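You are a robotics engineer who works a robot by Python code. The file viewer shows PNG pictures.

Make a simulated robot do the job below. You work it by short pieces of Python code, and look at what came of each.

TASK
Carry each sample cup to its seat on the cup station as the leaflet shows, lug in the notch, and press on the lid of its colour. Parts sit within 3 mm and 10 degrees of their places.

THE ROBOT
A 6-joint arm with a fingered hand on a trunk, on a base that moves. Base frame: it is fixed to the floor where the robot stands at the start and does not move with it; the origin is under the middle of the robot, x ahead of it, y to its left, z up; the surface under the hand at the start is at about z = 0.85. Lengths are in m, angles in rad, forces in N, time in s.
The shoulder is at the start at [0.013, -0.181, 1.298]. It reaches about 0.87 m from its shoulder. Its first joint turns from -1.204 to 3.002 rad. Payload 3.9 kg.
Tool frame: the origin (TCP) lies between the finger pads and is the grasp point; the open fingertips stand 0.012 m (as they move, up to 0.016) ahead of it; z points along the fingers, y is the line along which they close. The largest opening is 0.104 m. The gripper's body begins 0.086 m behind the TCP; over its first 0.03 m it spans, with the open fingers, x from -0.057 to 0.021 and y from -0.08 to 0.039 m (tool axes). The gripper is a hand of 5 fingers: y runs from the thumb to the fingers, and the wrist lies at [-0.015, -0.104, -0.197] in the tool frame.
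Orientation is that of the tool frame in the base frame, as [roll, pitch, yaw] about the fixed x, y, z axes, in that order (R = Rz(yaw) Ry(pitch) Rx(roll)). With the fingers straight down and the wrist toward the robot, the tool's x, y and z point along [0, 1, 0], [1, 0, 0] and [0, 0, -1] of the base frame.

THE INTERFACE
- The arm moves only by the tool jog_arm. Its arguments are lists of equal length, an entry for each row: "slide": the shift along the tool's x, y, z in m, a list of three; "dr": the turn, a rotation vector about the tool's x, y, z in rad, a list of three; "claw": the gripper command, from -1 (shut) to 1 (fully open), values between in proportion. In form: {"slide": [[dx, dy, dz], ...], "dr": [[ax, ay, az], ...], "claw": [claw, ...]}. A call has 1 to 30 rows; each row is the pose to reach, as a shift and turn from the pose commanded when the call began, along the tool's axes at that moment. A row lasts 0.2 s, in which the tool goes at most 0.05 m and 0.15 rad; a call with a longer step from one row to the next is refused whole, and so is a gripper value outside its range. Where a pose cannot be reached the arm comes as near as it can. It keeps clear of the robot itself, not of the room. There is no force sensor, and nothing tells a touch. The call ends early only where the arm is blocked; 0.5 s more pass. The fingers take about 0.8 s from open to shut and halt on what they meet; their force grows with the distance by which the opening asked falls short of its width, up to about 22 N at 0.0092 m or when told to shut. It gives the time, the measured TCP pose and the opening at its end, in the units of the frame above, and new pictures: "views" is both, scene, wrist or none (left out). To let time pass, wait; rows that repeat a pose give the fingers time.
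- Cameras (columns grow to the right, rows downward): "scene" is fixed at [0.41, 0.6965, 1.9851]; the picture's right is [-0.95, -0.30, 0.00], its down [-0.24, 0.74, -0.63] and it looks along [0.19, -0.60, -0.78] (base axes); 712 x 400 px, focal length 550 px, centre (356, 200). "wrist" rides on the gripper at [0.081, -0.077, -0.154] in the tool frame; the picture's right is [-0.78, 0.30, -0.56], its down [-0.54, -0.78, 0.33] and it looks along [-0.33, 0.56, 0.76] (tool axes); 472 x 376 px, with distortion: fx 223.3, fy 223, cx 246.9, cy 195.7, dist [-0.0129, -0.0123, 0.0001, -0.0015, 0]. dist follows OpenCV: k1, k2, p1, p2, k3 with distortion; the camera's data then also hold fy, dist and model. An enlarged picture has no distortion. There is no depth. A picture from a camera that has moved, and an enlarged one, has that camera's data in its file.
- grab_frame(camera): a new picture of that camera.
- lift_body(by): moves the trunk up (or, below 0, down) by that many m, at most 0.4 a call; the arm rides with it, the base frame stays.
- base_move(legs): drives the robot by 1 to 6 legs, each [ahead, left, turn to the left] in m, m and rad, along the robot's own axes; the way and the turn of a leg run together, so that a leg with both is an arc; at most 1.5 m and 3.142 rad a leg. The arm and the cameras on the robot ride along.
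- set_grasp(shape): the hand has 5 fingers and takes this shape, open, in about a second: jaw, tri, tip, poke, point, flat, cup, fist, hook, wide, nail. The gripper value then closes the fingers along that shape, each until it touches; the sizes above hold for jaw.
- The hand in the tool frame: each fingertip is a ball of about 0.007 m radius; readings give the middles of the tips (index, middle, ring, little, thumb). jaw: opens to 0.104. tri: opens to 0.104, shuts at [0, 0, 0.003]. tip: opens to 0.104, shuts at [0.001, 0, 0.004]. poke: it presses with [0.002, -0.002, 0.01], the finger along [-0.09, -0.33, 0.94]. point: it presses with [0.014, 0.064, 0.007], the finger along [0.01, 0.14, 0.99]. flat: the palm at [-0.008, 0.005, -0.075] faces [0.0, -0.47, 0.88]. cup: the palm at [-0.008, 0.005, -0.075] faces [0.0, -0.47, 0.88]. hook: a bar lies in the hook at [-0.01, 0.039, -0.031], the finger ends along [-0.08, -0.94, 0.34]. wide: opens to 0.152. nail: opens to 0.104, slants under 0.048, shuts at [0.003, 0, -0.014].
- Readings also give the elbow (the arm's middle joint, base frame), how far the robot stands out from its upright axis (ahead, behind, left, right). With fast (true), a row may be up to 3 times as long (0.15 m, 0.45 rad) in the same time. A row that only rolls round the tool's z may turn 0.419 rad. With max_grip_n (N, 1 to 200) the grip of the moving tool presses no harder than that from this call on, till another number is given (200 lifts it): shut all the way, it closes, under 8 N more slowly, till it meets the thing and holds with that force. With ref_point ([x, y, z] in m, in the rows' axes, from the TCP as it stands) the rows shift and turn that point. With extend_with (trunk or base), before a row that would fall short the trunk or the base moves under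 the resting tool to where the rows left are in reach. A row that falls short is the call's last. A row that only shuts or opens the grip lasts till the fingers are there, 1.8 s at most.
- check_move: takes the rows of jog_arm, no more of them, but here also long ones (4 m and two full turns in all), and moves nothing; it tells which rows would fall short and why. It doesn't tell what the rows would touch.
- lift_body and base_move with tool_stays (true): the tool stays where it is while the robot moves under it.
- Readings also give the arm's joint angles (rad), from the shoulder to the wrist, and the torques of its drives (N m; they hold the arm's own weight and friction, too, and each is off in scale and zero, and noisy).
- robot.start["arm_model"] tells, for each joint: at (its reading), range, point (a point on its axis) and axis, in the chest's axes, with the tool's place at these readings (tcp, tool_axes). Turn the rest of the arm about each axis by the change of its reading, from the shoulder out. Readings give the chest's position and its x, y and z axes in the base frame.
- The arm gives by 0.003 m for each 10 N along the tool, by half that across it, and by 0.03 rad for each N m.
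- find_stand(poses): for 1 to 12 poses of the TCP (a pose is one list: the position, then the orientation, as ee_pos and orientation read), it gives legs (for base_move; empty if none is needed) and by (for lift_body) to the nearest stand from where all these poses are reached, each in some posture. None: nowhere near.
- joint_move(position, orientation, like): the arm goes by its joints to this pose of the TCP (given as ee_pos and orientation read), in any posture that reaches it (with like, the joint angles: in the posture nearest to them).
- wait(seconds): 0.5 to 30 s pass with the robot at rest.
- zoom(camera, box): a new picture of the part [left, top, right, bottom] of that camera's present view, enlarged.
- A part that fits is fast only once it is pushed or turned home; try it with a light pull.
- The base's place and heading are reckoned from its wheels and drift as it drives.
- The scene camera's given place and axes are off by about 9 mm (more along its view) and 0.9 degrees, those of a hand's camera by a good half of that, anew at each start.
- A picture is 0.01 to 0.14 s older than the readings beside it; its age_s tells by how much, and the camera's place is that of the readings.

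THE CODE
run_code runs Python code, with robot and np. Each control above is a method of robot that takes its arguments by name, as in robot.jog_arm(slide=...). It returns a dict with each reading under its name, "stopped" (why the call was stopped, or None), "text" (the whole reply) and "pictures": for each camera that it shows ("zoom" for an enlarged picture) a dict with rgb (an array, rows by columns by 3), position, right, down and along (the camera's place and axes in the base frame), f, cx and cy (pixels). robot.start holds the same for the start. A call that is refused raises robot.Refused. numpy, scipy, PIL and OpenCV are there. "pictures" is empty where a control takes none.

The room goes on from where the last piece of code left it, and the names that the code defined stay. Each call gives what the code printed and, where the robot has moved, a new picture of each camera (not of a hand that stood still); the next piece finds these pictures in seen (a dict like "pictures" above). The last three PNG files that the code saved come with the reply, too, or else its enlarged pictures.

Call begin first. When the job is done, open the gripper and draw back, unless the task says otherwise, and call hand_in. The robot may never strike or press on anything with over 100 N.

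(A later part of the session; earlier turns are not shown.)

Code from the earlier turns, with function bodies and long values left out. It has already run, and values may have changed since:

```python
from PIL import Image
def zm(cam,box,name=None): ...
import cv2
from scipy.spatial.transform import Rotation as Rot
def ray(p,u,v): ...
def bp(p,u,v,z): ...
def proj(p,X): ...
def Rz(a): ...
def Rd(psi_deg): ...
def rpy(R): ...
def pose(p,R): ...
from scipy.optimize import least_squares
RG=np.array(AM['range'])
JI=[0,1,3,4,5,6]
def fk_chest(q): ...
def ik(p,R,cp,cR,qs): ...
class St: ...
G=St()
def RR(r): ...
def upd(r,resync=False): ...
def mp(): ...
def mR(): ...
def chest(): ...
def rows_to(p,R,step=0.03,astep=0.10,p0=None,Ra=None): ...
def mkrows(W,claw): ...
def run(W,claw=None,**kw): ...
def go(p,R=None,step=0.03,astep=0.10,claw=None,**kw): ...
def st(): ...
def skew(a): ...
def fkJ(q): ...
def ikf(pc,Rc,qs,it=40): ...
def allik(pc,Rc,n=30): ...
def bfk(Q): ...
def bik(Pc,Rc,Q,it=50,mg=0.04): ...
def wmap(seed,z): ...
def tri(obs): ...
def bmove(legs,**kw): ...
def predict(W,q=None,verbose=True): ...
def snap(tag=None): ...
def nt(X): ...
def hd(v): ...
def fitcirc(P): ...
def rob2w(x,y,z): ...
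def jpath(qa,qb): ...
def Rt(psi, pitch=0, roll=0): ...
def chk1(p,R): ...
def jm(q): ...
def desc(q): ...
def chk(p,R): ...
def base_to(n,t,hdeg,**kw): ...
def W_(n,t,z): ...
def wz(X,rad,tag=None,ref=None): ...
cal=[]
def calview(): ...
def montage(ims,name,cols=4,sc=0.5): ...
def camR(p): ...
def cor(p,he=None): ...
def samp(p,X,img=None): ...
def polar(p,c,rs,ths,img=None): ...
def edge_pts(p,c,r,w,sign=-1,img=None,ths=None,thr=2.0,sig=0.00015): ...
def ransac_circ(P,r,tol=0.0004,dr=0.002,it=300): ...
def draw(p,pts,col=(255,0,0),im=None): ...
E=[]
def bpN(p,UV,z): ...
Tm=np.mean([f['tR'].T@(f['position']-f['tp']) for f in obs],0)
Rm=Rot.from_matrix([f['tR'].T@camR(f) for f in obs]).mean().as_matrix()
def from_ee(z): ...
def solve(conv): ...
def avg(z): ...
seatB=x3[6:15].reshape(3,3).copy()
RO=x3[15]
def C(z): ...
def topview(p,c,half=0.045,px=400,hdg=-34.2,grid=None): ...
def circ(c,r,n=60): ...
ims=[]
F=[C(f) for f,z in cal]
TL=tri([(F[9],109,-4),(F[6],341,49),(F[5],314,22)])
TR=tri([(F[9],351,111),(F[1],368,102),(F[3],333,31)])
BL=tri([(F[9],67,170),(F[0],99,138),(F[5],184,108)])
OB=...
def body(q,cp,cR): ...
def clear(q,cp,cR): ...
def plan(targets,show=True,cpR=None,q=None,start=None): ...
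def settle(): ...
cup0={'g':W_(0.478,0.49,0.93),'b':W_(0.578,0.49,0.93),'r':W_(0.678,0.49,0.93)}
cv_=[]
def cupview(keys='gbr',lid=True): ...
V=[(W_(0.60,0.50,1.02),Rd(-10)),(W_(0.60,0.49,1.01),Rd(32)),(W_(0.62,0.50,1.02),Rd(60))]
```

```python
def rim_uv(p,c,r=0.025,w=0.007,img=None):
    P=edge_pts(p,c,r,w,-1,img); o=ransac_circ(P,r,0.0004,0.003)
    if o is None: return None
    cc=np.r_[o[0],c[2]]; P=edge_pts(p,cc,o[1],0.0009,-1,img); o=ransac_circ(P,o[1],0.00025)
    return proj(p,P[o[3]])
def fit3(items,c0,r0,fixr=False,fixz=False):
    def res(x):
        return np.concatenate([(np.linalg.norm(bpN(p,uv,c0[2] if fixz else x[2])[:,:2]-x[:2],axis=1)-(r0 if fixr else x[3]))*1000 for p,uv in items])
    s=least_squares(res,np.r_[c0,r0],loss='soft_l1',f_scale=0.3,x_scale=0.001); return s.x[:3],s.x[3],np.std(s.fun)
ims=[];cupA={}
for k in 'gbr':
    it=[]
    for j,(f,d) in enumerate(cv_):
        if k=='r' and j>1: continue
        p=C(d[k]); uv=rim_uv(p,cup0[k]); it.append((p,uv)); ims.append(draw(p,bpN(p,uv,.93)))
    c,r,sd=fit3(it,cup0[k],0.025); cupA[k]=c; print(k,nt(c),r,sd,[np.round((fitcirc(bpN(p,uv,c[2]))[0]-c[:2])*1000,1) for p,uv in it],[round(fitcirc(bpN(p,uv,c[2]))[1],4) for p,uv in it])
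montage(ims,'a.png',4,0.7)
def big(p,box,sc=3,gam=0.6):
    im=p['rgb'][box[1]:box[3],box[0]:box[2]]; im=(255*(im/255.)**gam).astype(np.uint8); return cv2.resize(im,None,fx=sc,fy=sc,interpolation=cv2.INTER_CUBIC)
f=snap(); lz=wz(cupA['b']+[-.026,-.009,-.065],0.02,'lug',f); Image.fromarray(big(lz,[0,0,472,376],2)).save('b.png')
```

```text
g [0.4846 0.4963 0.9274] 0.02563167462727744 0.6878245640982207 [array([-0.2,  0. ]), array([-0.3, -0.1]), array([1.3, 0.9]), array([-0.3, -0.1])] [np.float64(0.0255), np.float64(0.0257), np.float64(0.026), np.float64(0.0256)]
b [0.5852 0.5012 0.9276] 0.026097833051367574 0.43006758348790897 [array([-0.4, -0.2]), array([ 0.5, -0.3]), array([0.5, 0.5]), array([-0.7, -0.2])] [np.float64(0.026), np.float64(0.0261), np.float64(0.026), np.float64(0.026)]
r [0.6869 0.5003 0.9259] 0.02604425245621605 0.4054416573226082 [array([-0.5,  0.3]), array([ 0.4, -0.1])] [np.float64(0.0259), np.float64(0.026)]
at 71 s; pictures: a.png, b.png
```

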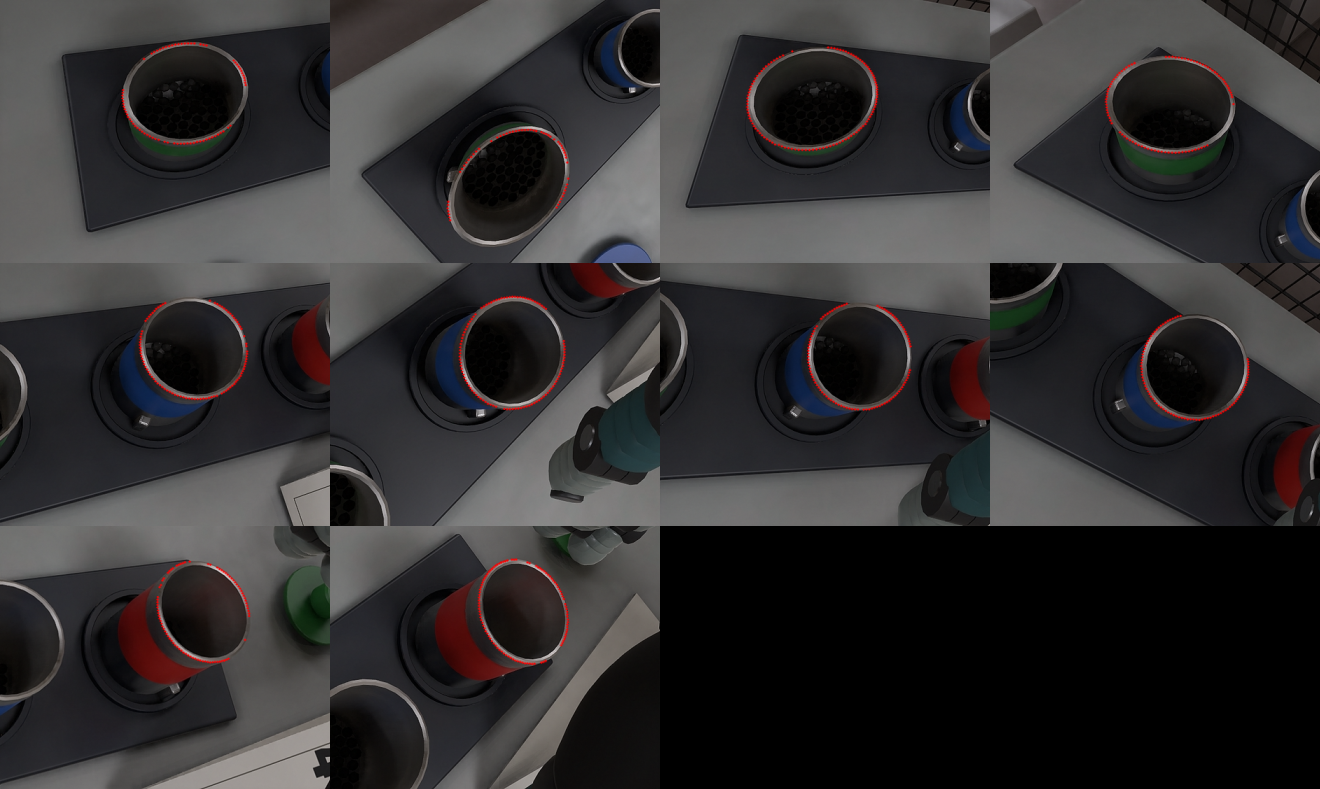

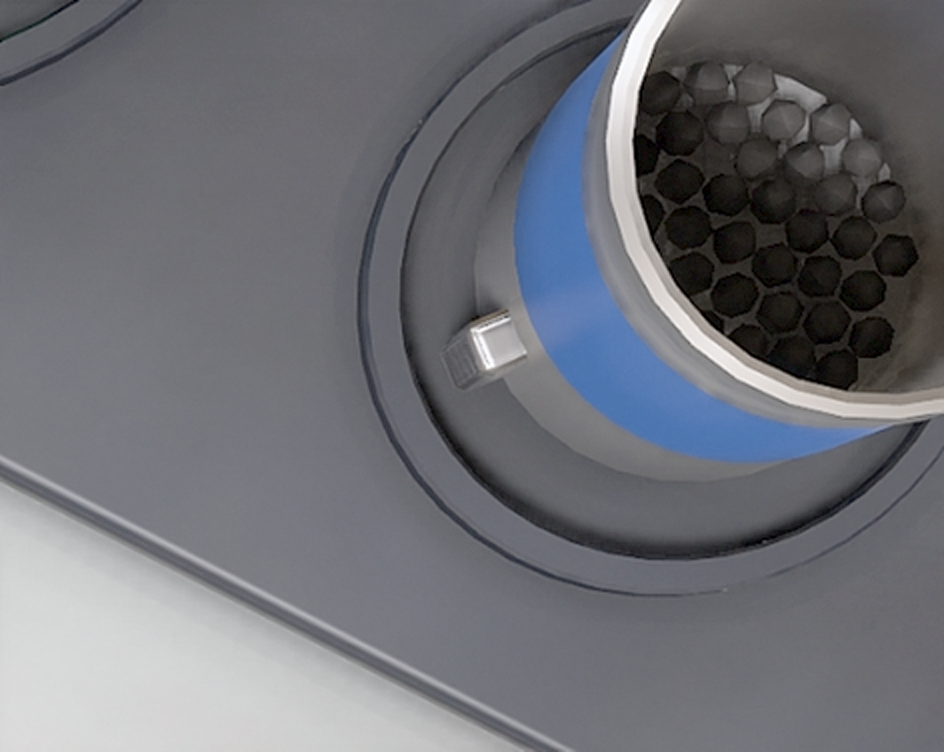

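```python
p=C(lz); cb3=fitcirc(bpN(C(cv_[3][1]['b']),rim_uv(C(cv_[3][1]['b']),cup0['b']),cupA['b'][2]))[0]
for z in (0.868,0.872,0.876,0.88):
    P=bpN(p,np.array([(472,326),(512,310),(527,357),(487,373)])/2,z)[:,:2]-cb3
    print(z,np.linalg.norm(P,axis=1),[round(hd(x),1) for x in P],'width',np.linalg.norm(P[1]-P[2]))
for z in (0.852,0.855,0.858):
    c,r,sd=fitcirc(bpN(p,np.array([(476,260),(490,190),(512,400),(560,443),(620,470),(690,481)])/2,z)); print(z,(c-cb3)*1000,r,sd)
# lug by triangulation
ims=[]
for j in range(4):
    pj=C(cv_[j][1]['b']); ims.append(topview(pj,np.r_[cupA['b'][:2],0.874],0.04,400,hdg=-160+180))
montage([(255*(i/255.)**.6).astype(np.uint8) for i in ims],'a.png',4,0.8)
```

```text
0.868 [0.028  0.0238 0.0242 0.0284] [np.float64(-163.5), np.float64(-164.2), np.float64(-151.5), np.float64(-152.8)] width 0.005316711033738439
0.872 [0.0288 0.0246 0.0251 0.0292] [np.float64(-162.9), np.float64(-163.5), np.float64(-151.4), np.float64(-152.6)] width 0.005247729400883842
0.876 [0.0295 0.0255 0.026  0.03  ] [np.float64(-162.3), np.float64(-162.8), np.float64(-151.3), np.float64(-152.5)] width 0.005178747768029219
0.88 [0.0303 0.0263 0.0269 0.0308] [np.float64(-161.8), np.float64(-162.2), np.float64(-151.2), np.float64(-152.3)] width 0.005109766135174609
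0.852 [0.737  0.1213] 0.02493192318838701 0.00016841274169360164
0.855 [ 0.0034 -0.3173] 0.024701283608449354 0.0001668547935278221
0.858 [-0.7303 -0.7559] 0.02447064402850262 0.0001652968453620185
at 71 s; pictures: a.png
```

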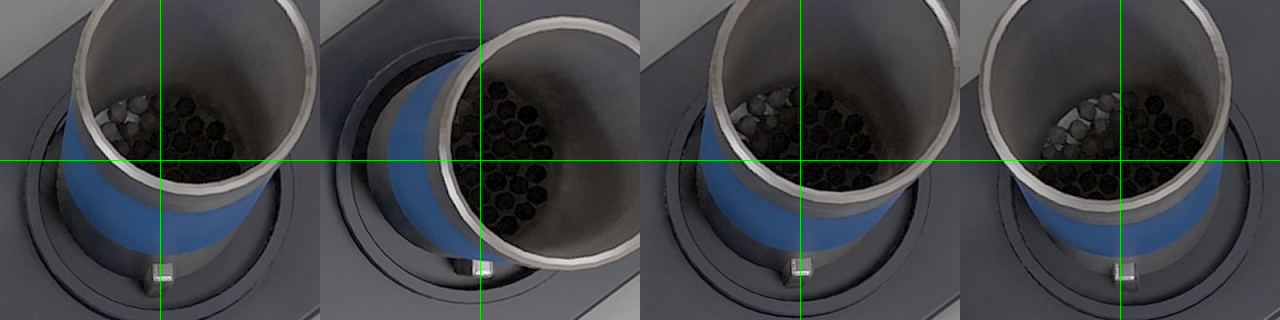

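```python
def tool_est():
    # mean of the pose reading and the pose implied by the wrist picture
    f=snap(); a=avg(f); R=camR(a)@Rm.T
    return a['position']-R@Tm, R, f
def precise(p,R,n=2,tol=0.0009,step=0.02,**kw):
    p=np.array(p,float); ok=go(p+G.off,R,step=step,**kw)
    for k in range(n):
        if not ok: break
        pe,Re,f=tool_est(); e=p-pe
        if np.linalg.norm(e)<tol: break
        if np.linalg.norm(e)>0.006: print('large error',e); break
        G.off=G.off+0.8*e; ok=go(p+G.off,R)
    pe,Re,f=tool_est(); print('err mm',(pe-p)*1000,'deg',np.degrees(Rot.from_matrix(Re@R.T).as_rotvec()),'off',G.off*1000)
    return ok
G.off=np.zeros(3)
OB['cups']={k:tuple(nt(v)) for k,v in cupA.items()}
cb=cupA['b']
go([cb[0],cb[1],1.0],Rd(32),claw=0.5)
precise([cb[0],cb[1],0.945],Rd(32)); print(G.r['fingertips'],G.r['width'])
zm('scene',[255,190,375,320],'a.png');
```

```text
err mm [ 0.1405 -0.7388 -0.0206] deg [0.0513 0.098  0.0208] off [-1.4758 -0.2082  0.9768]
[[0.0093, 0.0461, 0.0039], [-0.0093, 0.0459, 0.0034], [-0.0246, -0.0073, -0.0556], [-0.0356, -0.0076, -0.0619], [0.0001, -0.0455, 0.0038]] 0.0795
at 75 s; pictures: scene, wrist, a.png
```

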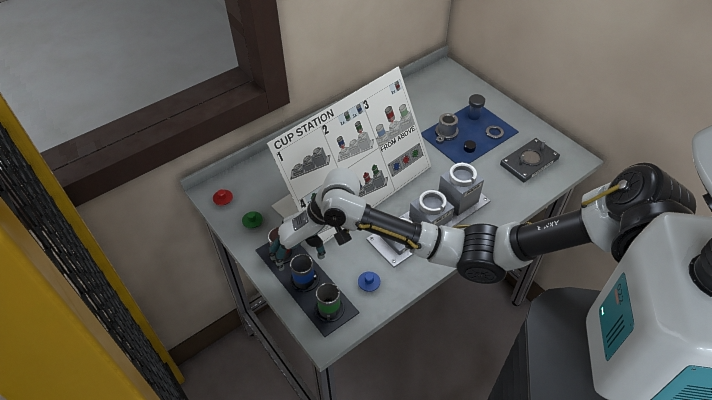

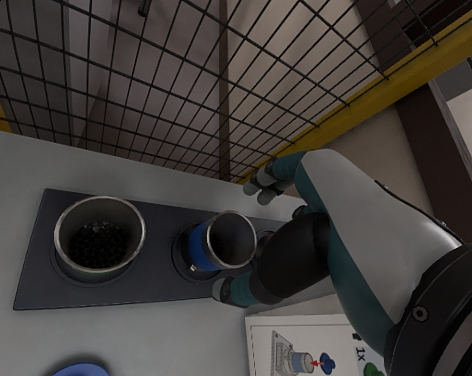

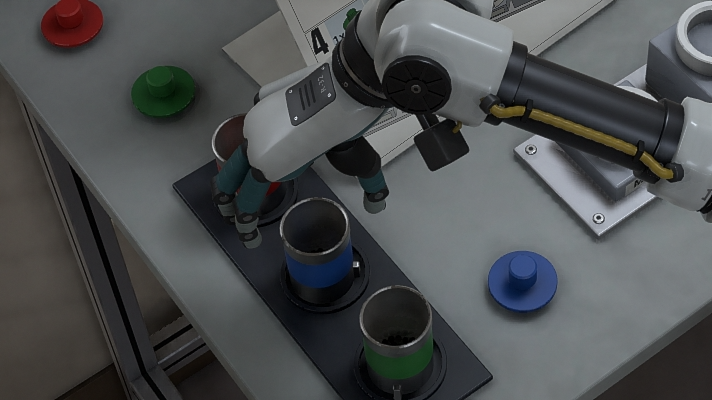

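```python
precise([cb[0],cb[1],0.909],Rd(32),step=0.01,n=1)
def T_(p):  # picture with its camera expressed in the tool frame
    q=dict(p); q['position']=Tm.copy(); q['right'],q['down'],q['along']=Rm.T; return cor(q)
def handzoom(box=[140,140,340,330]):
    f=snap(); z=dict(robot.zoom(camera='wrist',box=box)['pictures']['zoom']); z['tp']=f['tp']; z['tR']=f['tR']; z['base']=f['base']; return z
def gam(i,g=0.6): return (255*(i/255.)**g).astype(np.uint8)
z=handzoom(); p=T_(z); im=draw(p,np.array(G.r['fingertips']),(255,0,0),gam(z['rgb'])); im=draw(p,circ([0,0,-0.018],0.026),(0,255,0),im)
Image.fromarray(cv2.resize(im,None,fx=2,fy=2)).save('b.png'); zm('scene',[255,210,375,310],'a.png');
```

```text
err mm [-0.052  -1.0423  1.148 ] deg [-0.0198  0.1596  0.067 ] off [-1.8315  1.0015  1.1076]
at 77 s; pictures: scene, wrist, b.png, a.png
```

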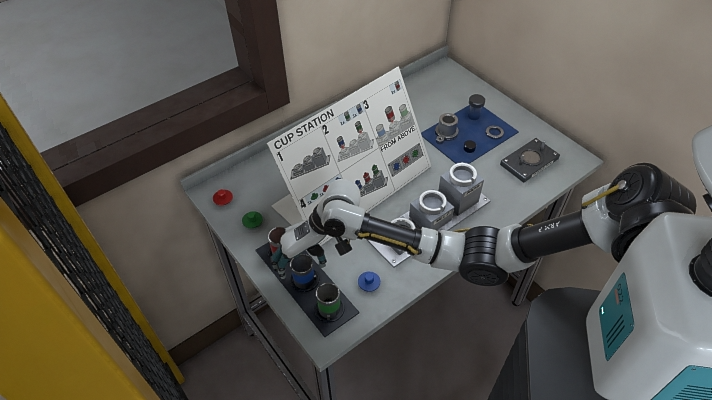

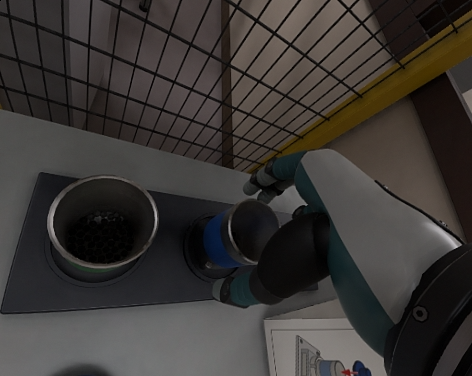

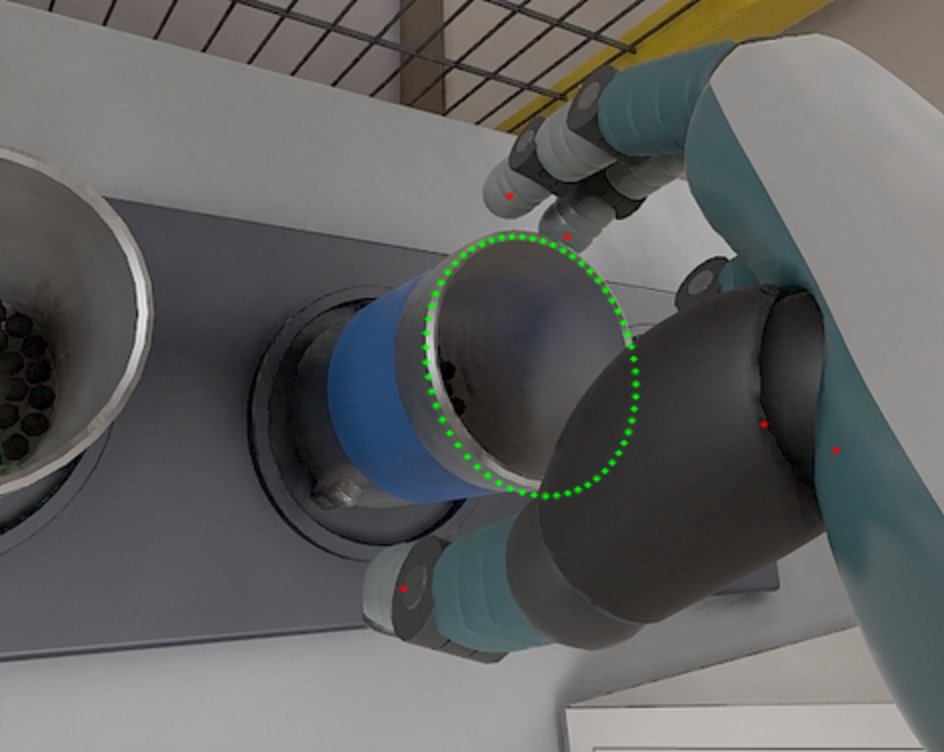

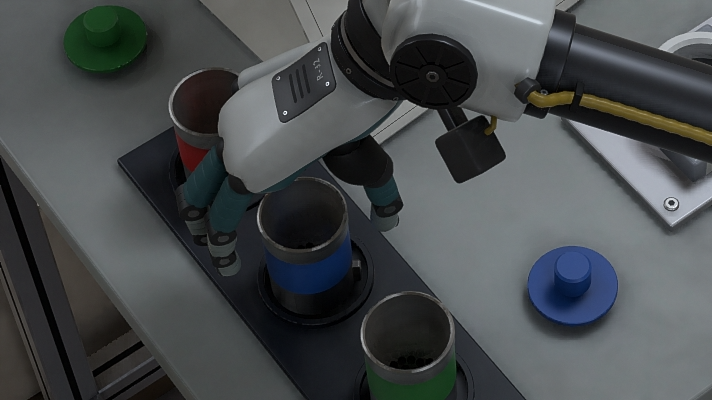

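```python
def grip(claw,n=None,rows=1):
    kw={} if n is None else dict(max_grip_n=n)
    run([(G.p,G.R)]*rows,claw,**kw); print('width',G.r['width'],G.r['fingertips'])
run([(G.p,G.R)],0.15); grip(-1,15); settle(); print(G.r['width'],G.r['fingertips'])
z=handzoom(); p=T_(z); im=draw(p,np.array(G.r['fingertips']),(255,0,0),gam(z['rgb'])); im=draw(p,circ([0,0,-0.018],0.026),(0,255,0),im)
Image.fromarray(cv2.resize(im,None,fx=2,fy=2)).save('b.png'); zm('scene',[255,210,375,310],'a.png');
```

```text
width 0.0421 [[0.0093, 0.0282, 0.004], [-0.0086, 0.0283, 0.0044], [-0.0254, -0.0069, -0.0618], [-0.0361, -0.0083, -0.0675], [0.0001, -0.0313, 0.0033]]
0.0421 [[0.0093, 0.0282, 0.004], [-0.0086, 0.0283, 0.0044], [-0.0249, -0.0066, -0.0636], [-0.0369, -0.0069, -0.0696], [0.0001, -0.0313, 0.0033]]
at 80 s; pictures: scene, wrist, b.png, a.png
```

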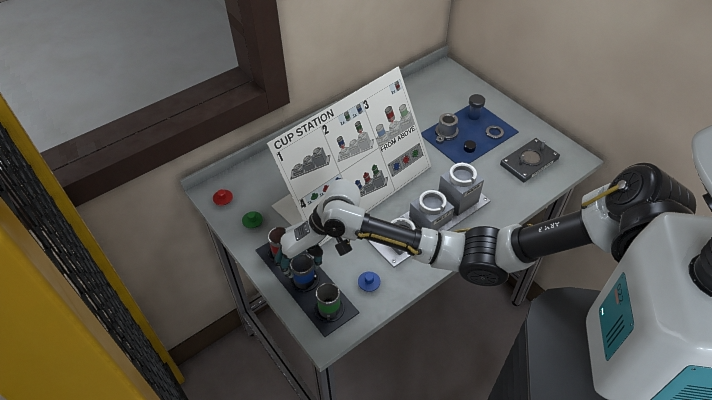

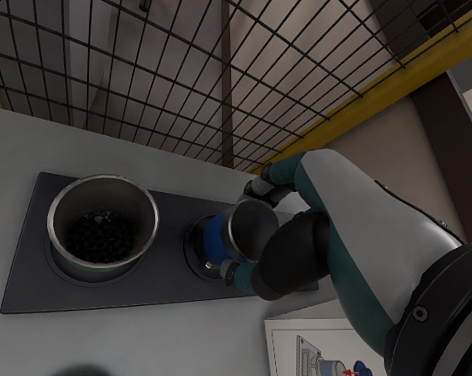

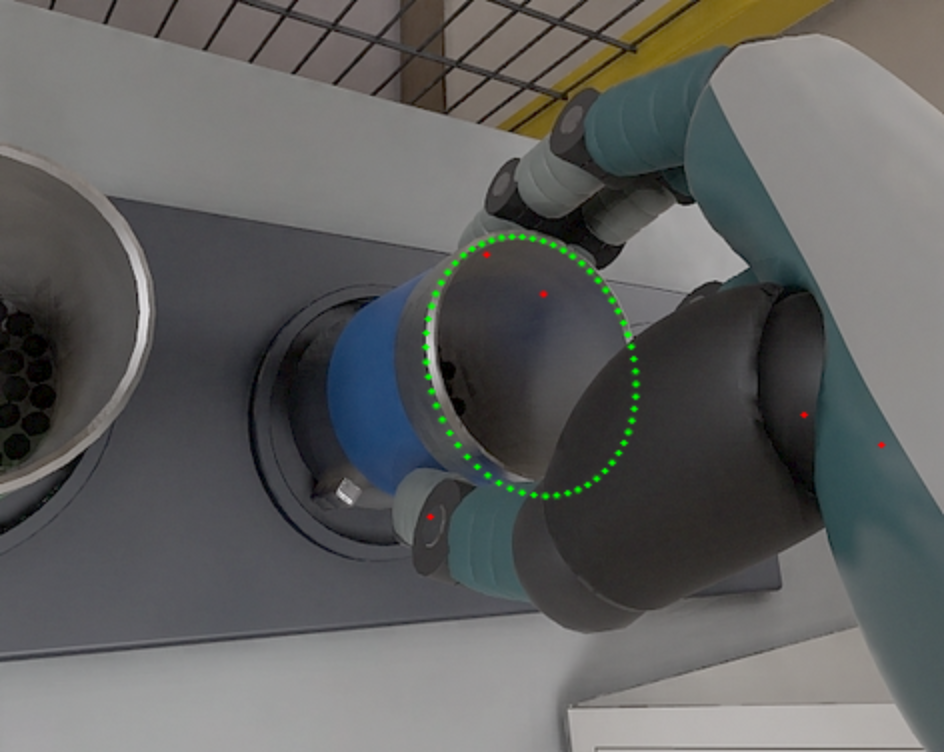

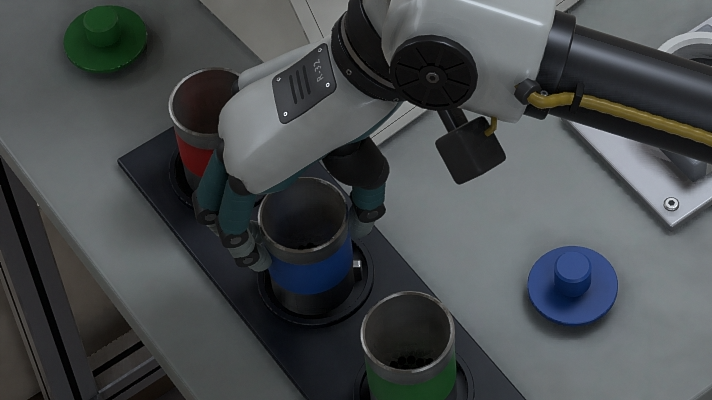

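```python
HB=[180,185,295,285]
ref_b=handzoom(HB); pe,Re,_=tool_est()
go(G.p+[0,0,0.015],step=0.005); go(G.p+[0,0,0.11],step=0.02); settle(); st()
z=handzoom(HB); montage([gam(ref_b['rgb']),gam(z['rgb'])],'b.png',2,1.5); print(G.r['fingertips'])
```

```text
t 83.7 p [0.7641 0.0865 1.0338] err mm [ 0.0857 -0.1455 -1.3076] rot err deg [0.0002 0.1077 0.0401] w 0.0422 q [0.688, 0.162, 0.0, 1.471, 0.389, -1.553, -0.333] chest [0.0954, 0.2224, 1.335] base [0.1175, 0.2336, 0.176]
[[0.0093, 0.0282, 0.004], [-0.0086, 0.0283, 0.0044], [-0.0253, -0.0032, -0.065], [-0.0364, -0.0059, -0.0704], [0.0006, -0.0308, 0.003]]
at 84 s; pictures: scene, wrist, b.png
```

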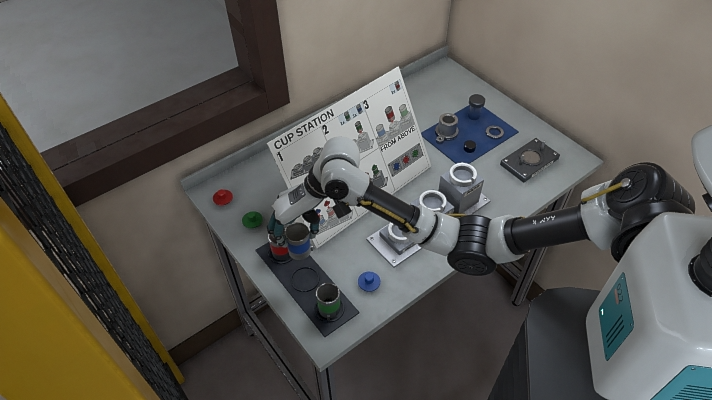

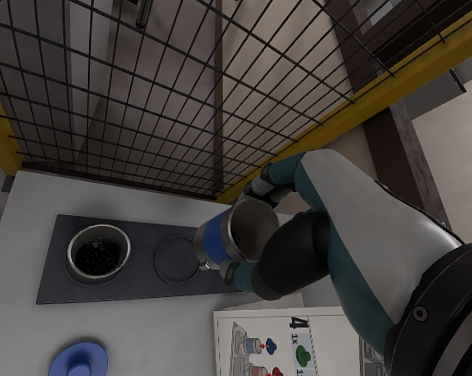

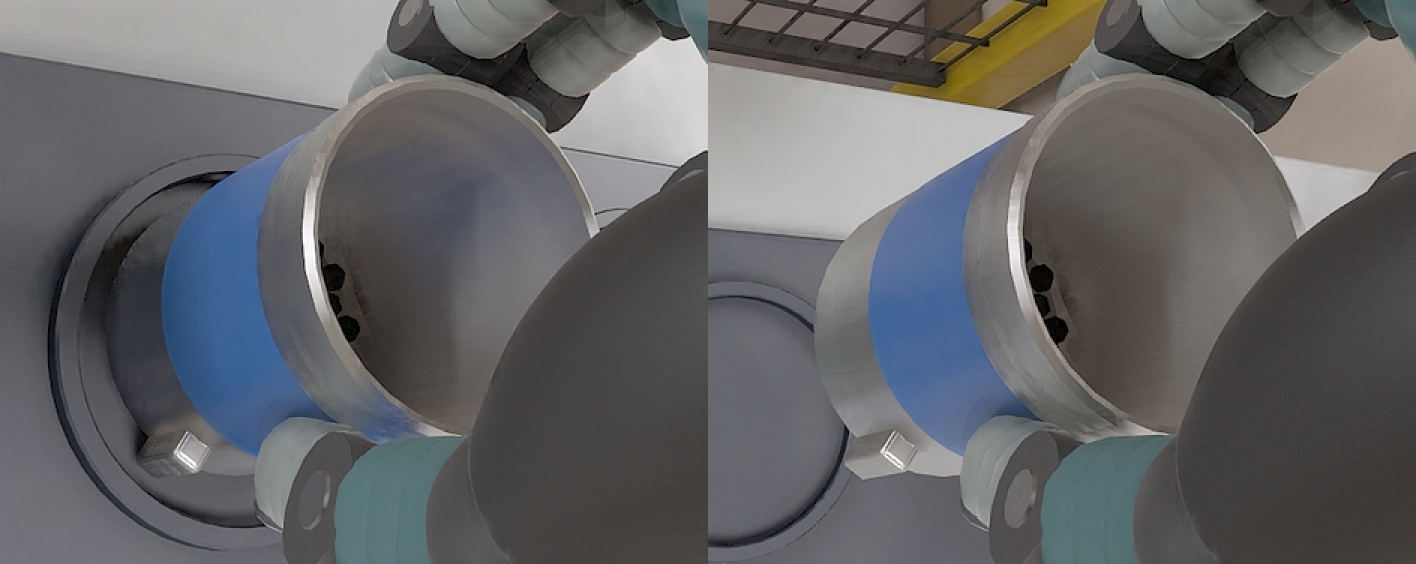

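```python
p=T_(z)
def arc(a,b,s=3.): return np.radians(np.arange(a,b,s))
def rim_in_hand(p,c0=(0,-0.001,-0.018),ths=None):
    c=np.array(c0,float); ths=arc(-70,150) if ths is None else ths
    for w in (0.003,0.001):
        P=edge_pts(p,c,0.026,w,-1,None,ths,thr=1.0); o=ransac_circ(P,0.026,0.00025,0.002); uv=proj(p,P[o[3]])
        c,_,sd=fit3([(p,uv)],c,0.026,fixr=True)
    return c,uv,sd
c,uv,sd=rim_in_hand(T_(ref_b)); print('ref rim',c,sd)
print('expected',Re.T@(cb-pe))
c,uv,sd=rim_in_hand(p); print('rim',c,sd)
im=draw(p,bpN(p,uv,c[2]),(255,0,0),gam(z['rgb']))
Hc=0.073
im=draw(p,circ(c+[0,0,Hc],0.0248),(0,255,0),im)
def lugpts(c,a,Hc=0.073):
    a=np.radians(a); e=np.array([np.cos(a),np.sin(a),0]); s=np.array([-e[1],e[0],0])
    return np.array([c+e*r+s*w+[0,0,Hc-h] for r,h in [(0.025,0.018),(0.0292,0.018),(0.0292,0.002)] for w in (-.0026,.0026)])
la=hd(Re.T@np.array([np.cos(np.radians(201.5)),np.sin(np.radians(201.5)),0])); print(la)
im=draw(p,lugpts(c,la),(255,255,0),im)
Image.fromarray(cv2.resize(im,None,fx=2.5,fy=2.5,interpolation=cv2.INTER_CUBIC)).save('b.png')
```

```text
ref rim [ 0.0011  0.0005 -0.0197] 0.0830291074875116
expected [ 0.0006  0.0001 -0.0184]
rim [ 0.0018  0.     -0.0202] 0.0791563499597255
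-79.44961203613332
at 84 s; pictures: b.png
```

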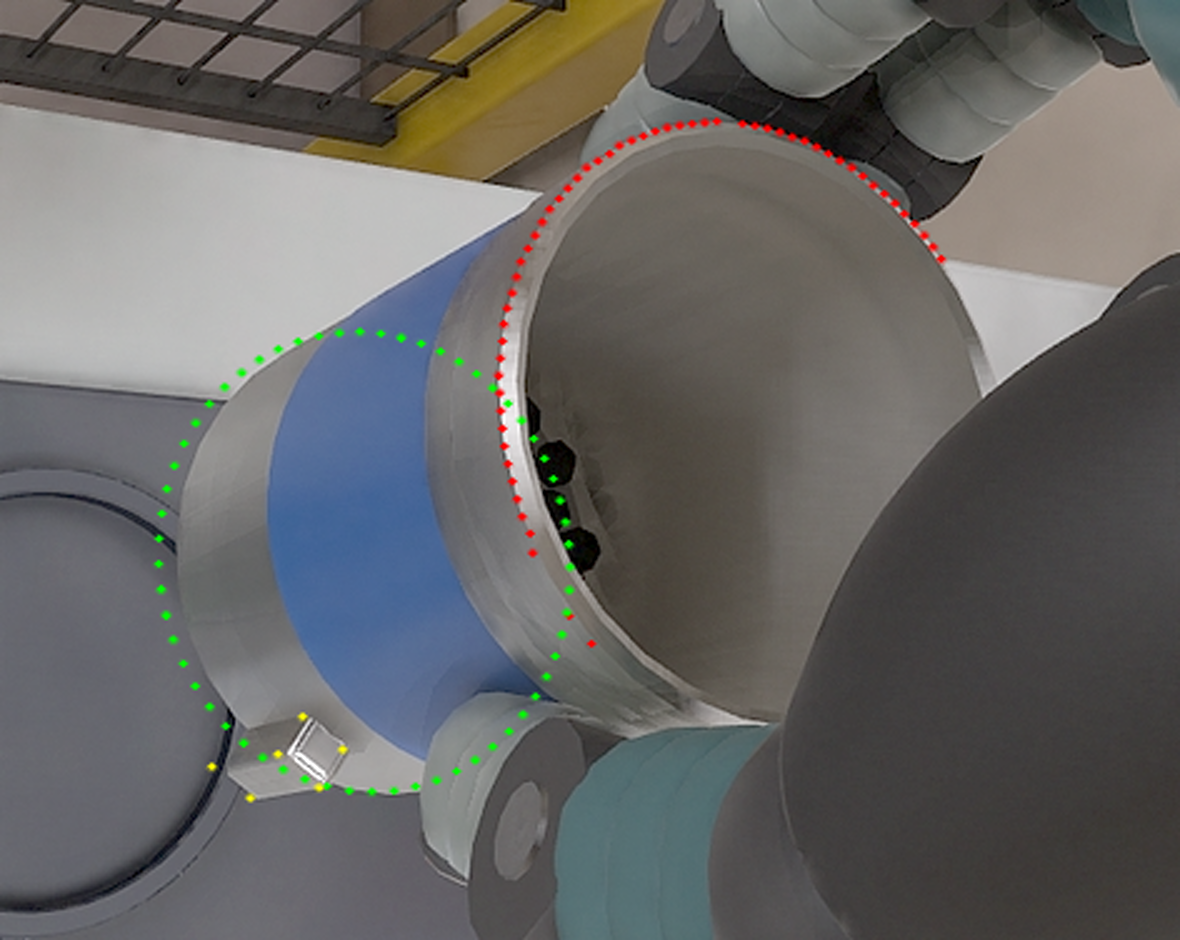

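```python
del OB['cups']['b']
V=[(W_(0.55,0.42,1.04),Rd(5))]
if plan(V):
    go(*V[0],step=0.02,astep=0.07)
    bmove([[0,0,-0.33]]); print(nt(mp()))
    plan([(W_(0.54,0.24,1.0),Rd(-23)),(W_(0.54,0.24,0.935),Rd(-23))])
```

```text
ikerr 0.0000 jointmargin 0.35 sv 0.084 q [ 0.43  0.2   0.    1.87  0.14 -1.65  0.12] [(0.142, 'leaflet', 'knuck'), (0.15, 'or', 'knuck'), (0.158, 'table', 'elbow')]
t 87.2 p [ 0.6008 -0.1354  1.0402] err mm [0. 0. 0.] rot err deg [0. 0. 0.] w 0.0415 q [0.447, 0.18, 0.0, 1.859, 0.12, -1.658, 0.112] chest [0.0933, 0.2305, 1.3353] base [0.1218, 0.2307, -0.154]
[0.573  0.2257 1.0402]
ikerr 0.0000 jointmargin 0.39 sv 0.086 q [ 0.24  0.03  0.    1.77 -0.12 -1.38  0.24] [(0.049, 'o1', 'knuck'), (0.07, 'o0', 'knuck'), (0.113, 'o2', 'knuck')]
at 87 s; pictures: scene, wrist
```

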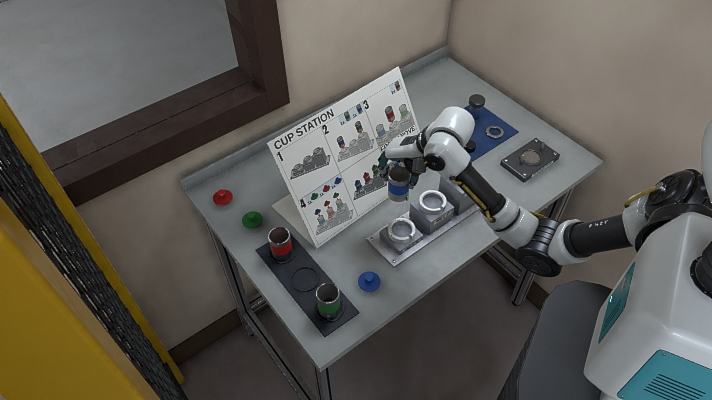

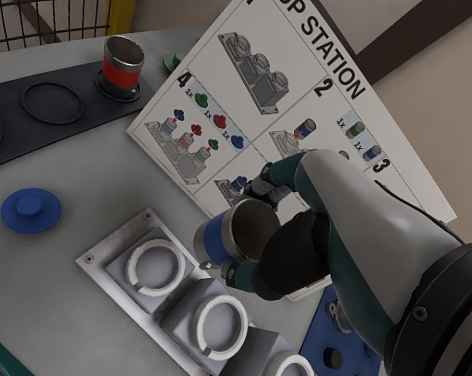

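```python
seat=seatB.copy()
def ring_fit(i,f=None,w=0.008,ths=None):
    f=f or snap(); z=wz(seat[i],0.045,i,cor(f)|dict(tp=f['tp'],tR=f['tR'],base=f['base']))
    if z is None: return None
    p=C(z); P=edge_pts(p,seat[i],RO,w,ths=ths); o=ransac_circ(P,RO,0.0003,0.0008)
    c=np.r_[o[0],seat[i][2]]; P=edge_pts(p,c,RO,0.0008,ths=ths); o=ransac_circ(P,RO,0.00025,0.0008); uv=proj(p,P[o[3]])
    c,_,sd=fit3([(p,uv)],c,RO,True,True)
    return c,z,draw(p,P[o[3]]),o[1],o[3].sum()
f=snap(); rs=[ring_fit(i,f) for i in (0,1)]
for i,r in enumerate(rs): print(nt(r[0]),(r[0]-seatB[i])*1000,r[3:])
print(hd(rs[0][0]-rs[1][0])+90)
montage([r[2] for r in rs],'a.png',2,1)
```

```text
[0.5389 0.2379 0.8975] [0.625 1.335 0.   ] (np.float64(0.03364318073323626), np.int64(70))
[0.5404 0.1375 0.9331] [0.1168 0.8779 0.    ] (np.float64(0.034051419505074364), np.int64(112))
146.65973832194777
at 87 s; pictures: a.png
```

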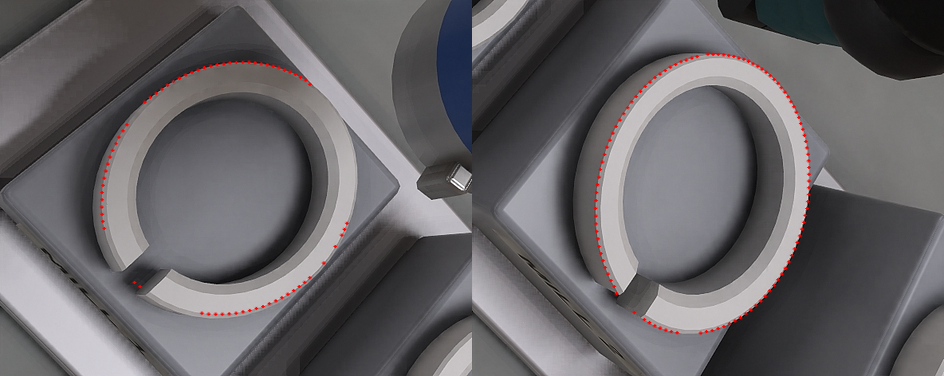

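```python
d=np.mean([rs[i][0]-seatB[i] for i in (0,1)],0); seat=seatB+d
NOTCH=146.7
inh=np.array([0.0005,0.0003,0.0535]); psi=NOTCH-90+la
R=Rd(psi); G.off=np.zeros(3)
go(seat[0]+[0,0,0.04]-R@inh,R,step=0.02,astep=0.07)
precise(seat[0]+[0,0,0.008]-R@inh,R,step=0.01)
def look_seat(i,name='b.png'):
    f=snap(); z=wz(seat[i]+[0,0,0.004],0.040,i,cor(f)|dict(tp=f['tp'],tR=f['tR'],base=f['base'])); p=C(z); pt=T_(z)
    im=draw(p,circ(seat[i],RO),(255,0,0),gam(z['rgb'],0.8)); im=draw(pt,circ(inh,0.0248),(0,255,0),im); im=draw(pt,lugpts(inh-[0,0,0.072],la,0.072),(255,255,0),im)
    Image.fromarray(cv2.resize(im,None,fx=2.2,fy=2.2,interpolation=cv2.INTER_CUBIC)).save(name); return z
z=look_seat(0); zm('scene',[360,190,450,257],'a.png');
```

```text
err mm [-0.2135  0.7922 -0.7944] deg [-0.1804  0.0414  0.2861] off [-0.1769  0.515   0.6936]
at 92 s; pictures: scene, wrist, b.png, a.png
```

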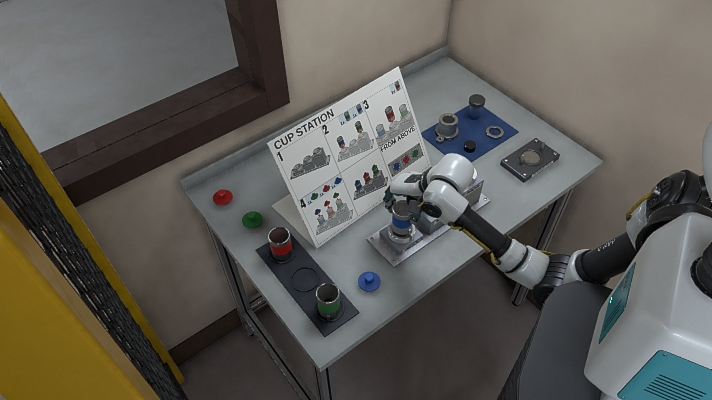

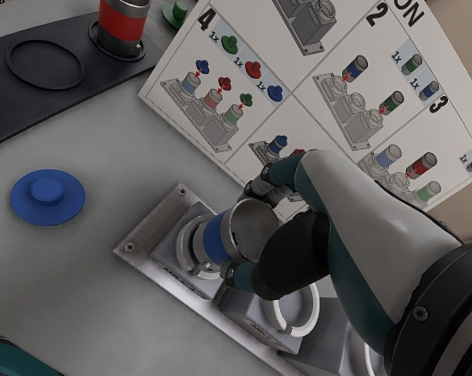

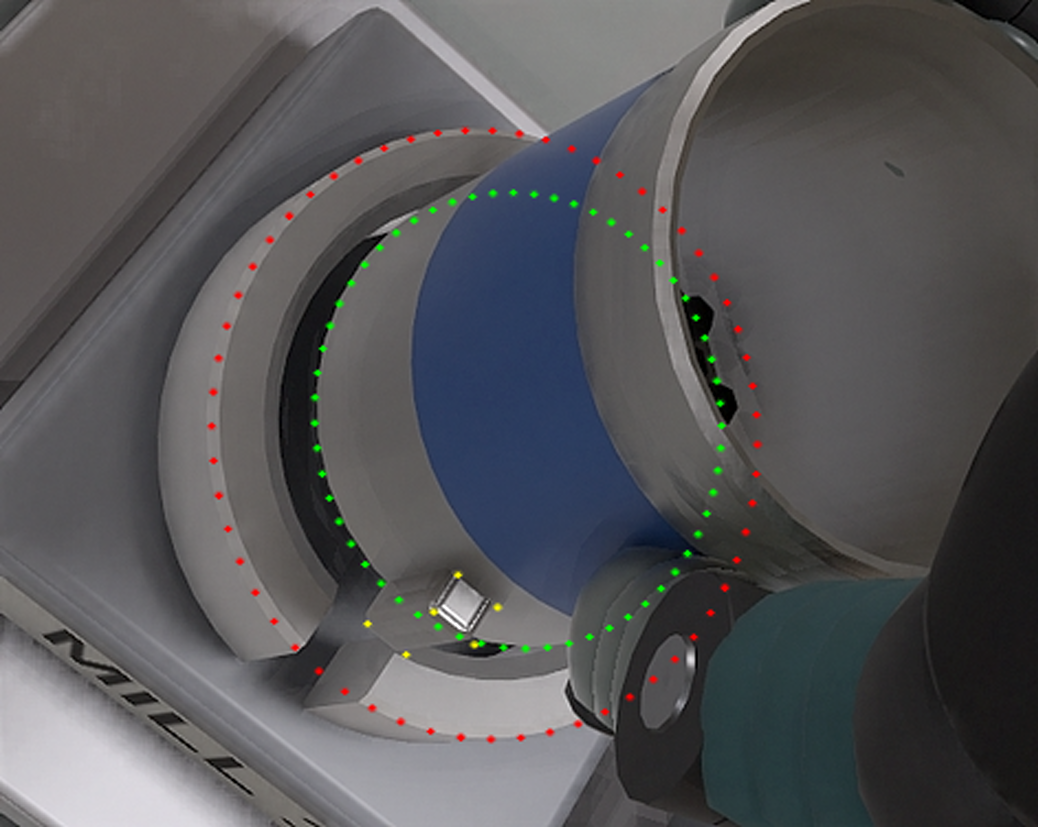

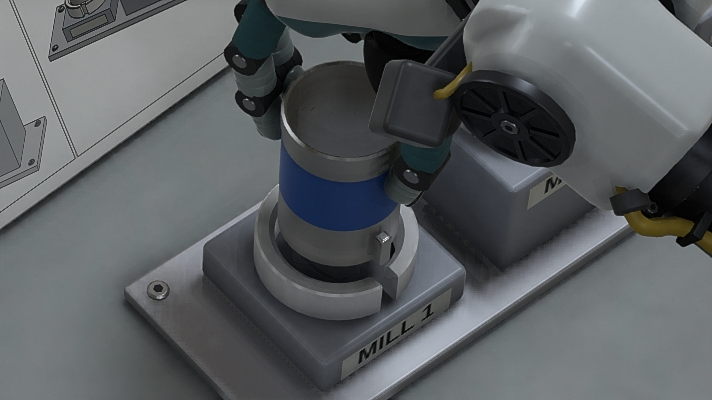

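```python
go(G.p+[0,-0.0005,-0.012],step=0.003); pe,Re,_=tool_est(); print((pe+Re@inh-seat[0])*1000); st()
z=look_seat(0); zm('scene',[360,190,450,257],'a.png');
```

```text
[-1.1178 -0.4257 -3.8006]
t 93.0 p [ 0.5771 -0.1064  0.9472] err mm [-1.4733  0.3099 -0.5026] rot err deg [-0.2467  0.0038  0.3015] w 0.0414 q [0.246, 0.031, 0.0, 1.813, -0.12, -1.429, 0.22] chest [0.0926, 0.2322, 1.3359] base [0.1218, 0.2307, -0.154]
at 93 s; pictures: scene, wrist, b.png, a.png
```

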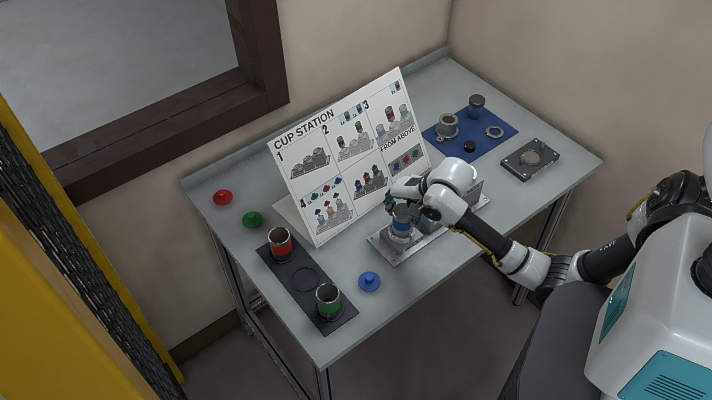

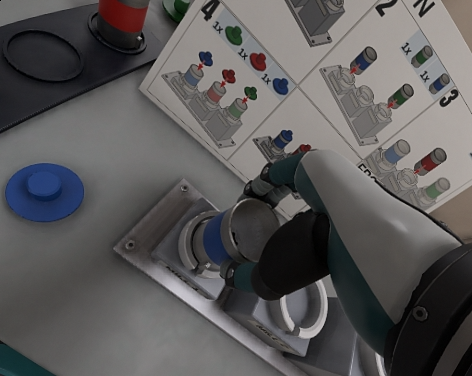

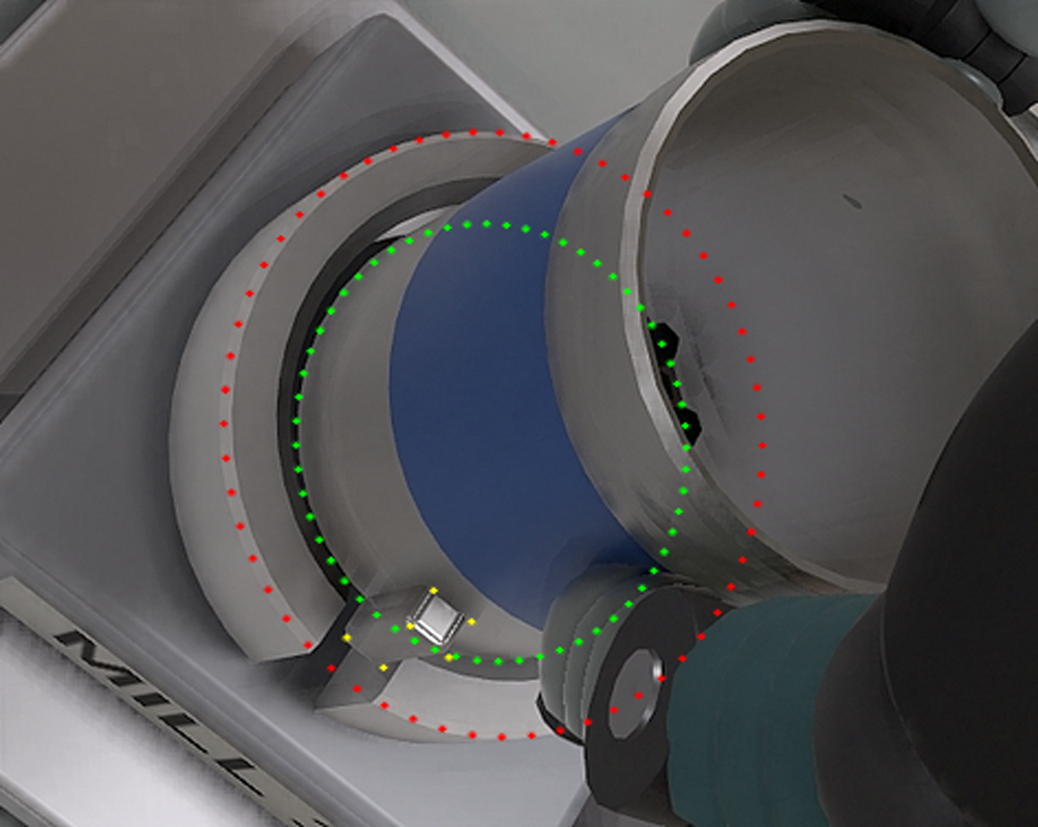

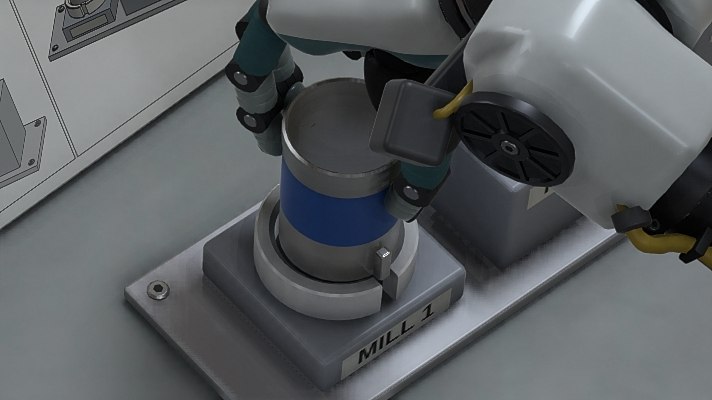

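```python
go(G.p+[0,0.0003,-0.006],step=0.003); pe,Re,_=tool_est(); print((pe+Re@inh-seat[0])*1000,G.r['joint torques']); z1=handzoom(HB)
go(G.p+[0,0,-0.0065],step=0.002); pe,Re,_=tool_est(); print((pe+Re@inh-seat[0])*1000,G.r['joint torques']); st(); z2=handzoom(HB)
montage([gam(z1['rgb']),gam(z2['rgb'])],'c.png',2,1.5)
z=look_seat(0); zm('scene',[360,190,450,257],'a.png');
```

```text
[-0.3669 -1.2802 -9.8485] [11.96, 1.26, 0.71, 7.58, -1.04, 0.86, 0.09]
[ -0.2692  -0.1595 -16.9833] [11.49, 0.32, 0.94, 7.45, -1.09, 0.77, 0.06]
t 95.2 p [ 0.5785 -0.1066  0.9331] err mm [-0.0733 -0.1901 -2.1026] rot err deg [-0.1984  0.1197  0.1294] w 0.0414 q [0.232, 0.026, 0.0, 1.787, -0.127, -1.389, 0.225] chest [0.0926, 0.2322, 1.3359] base [0.1218, 0.2307, -0.154]
at 95 s; pictures: scene, wrist, c.png, b.png, a.png
```

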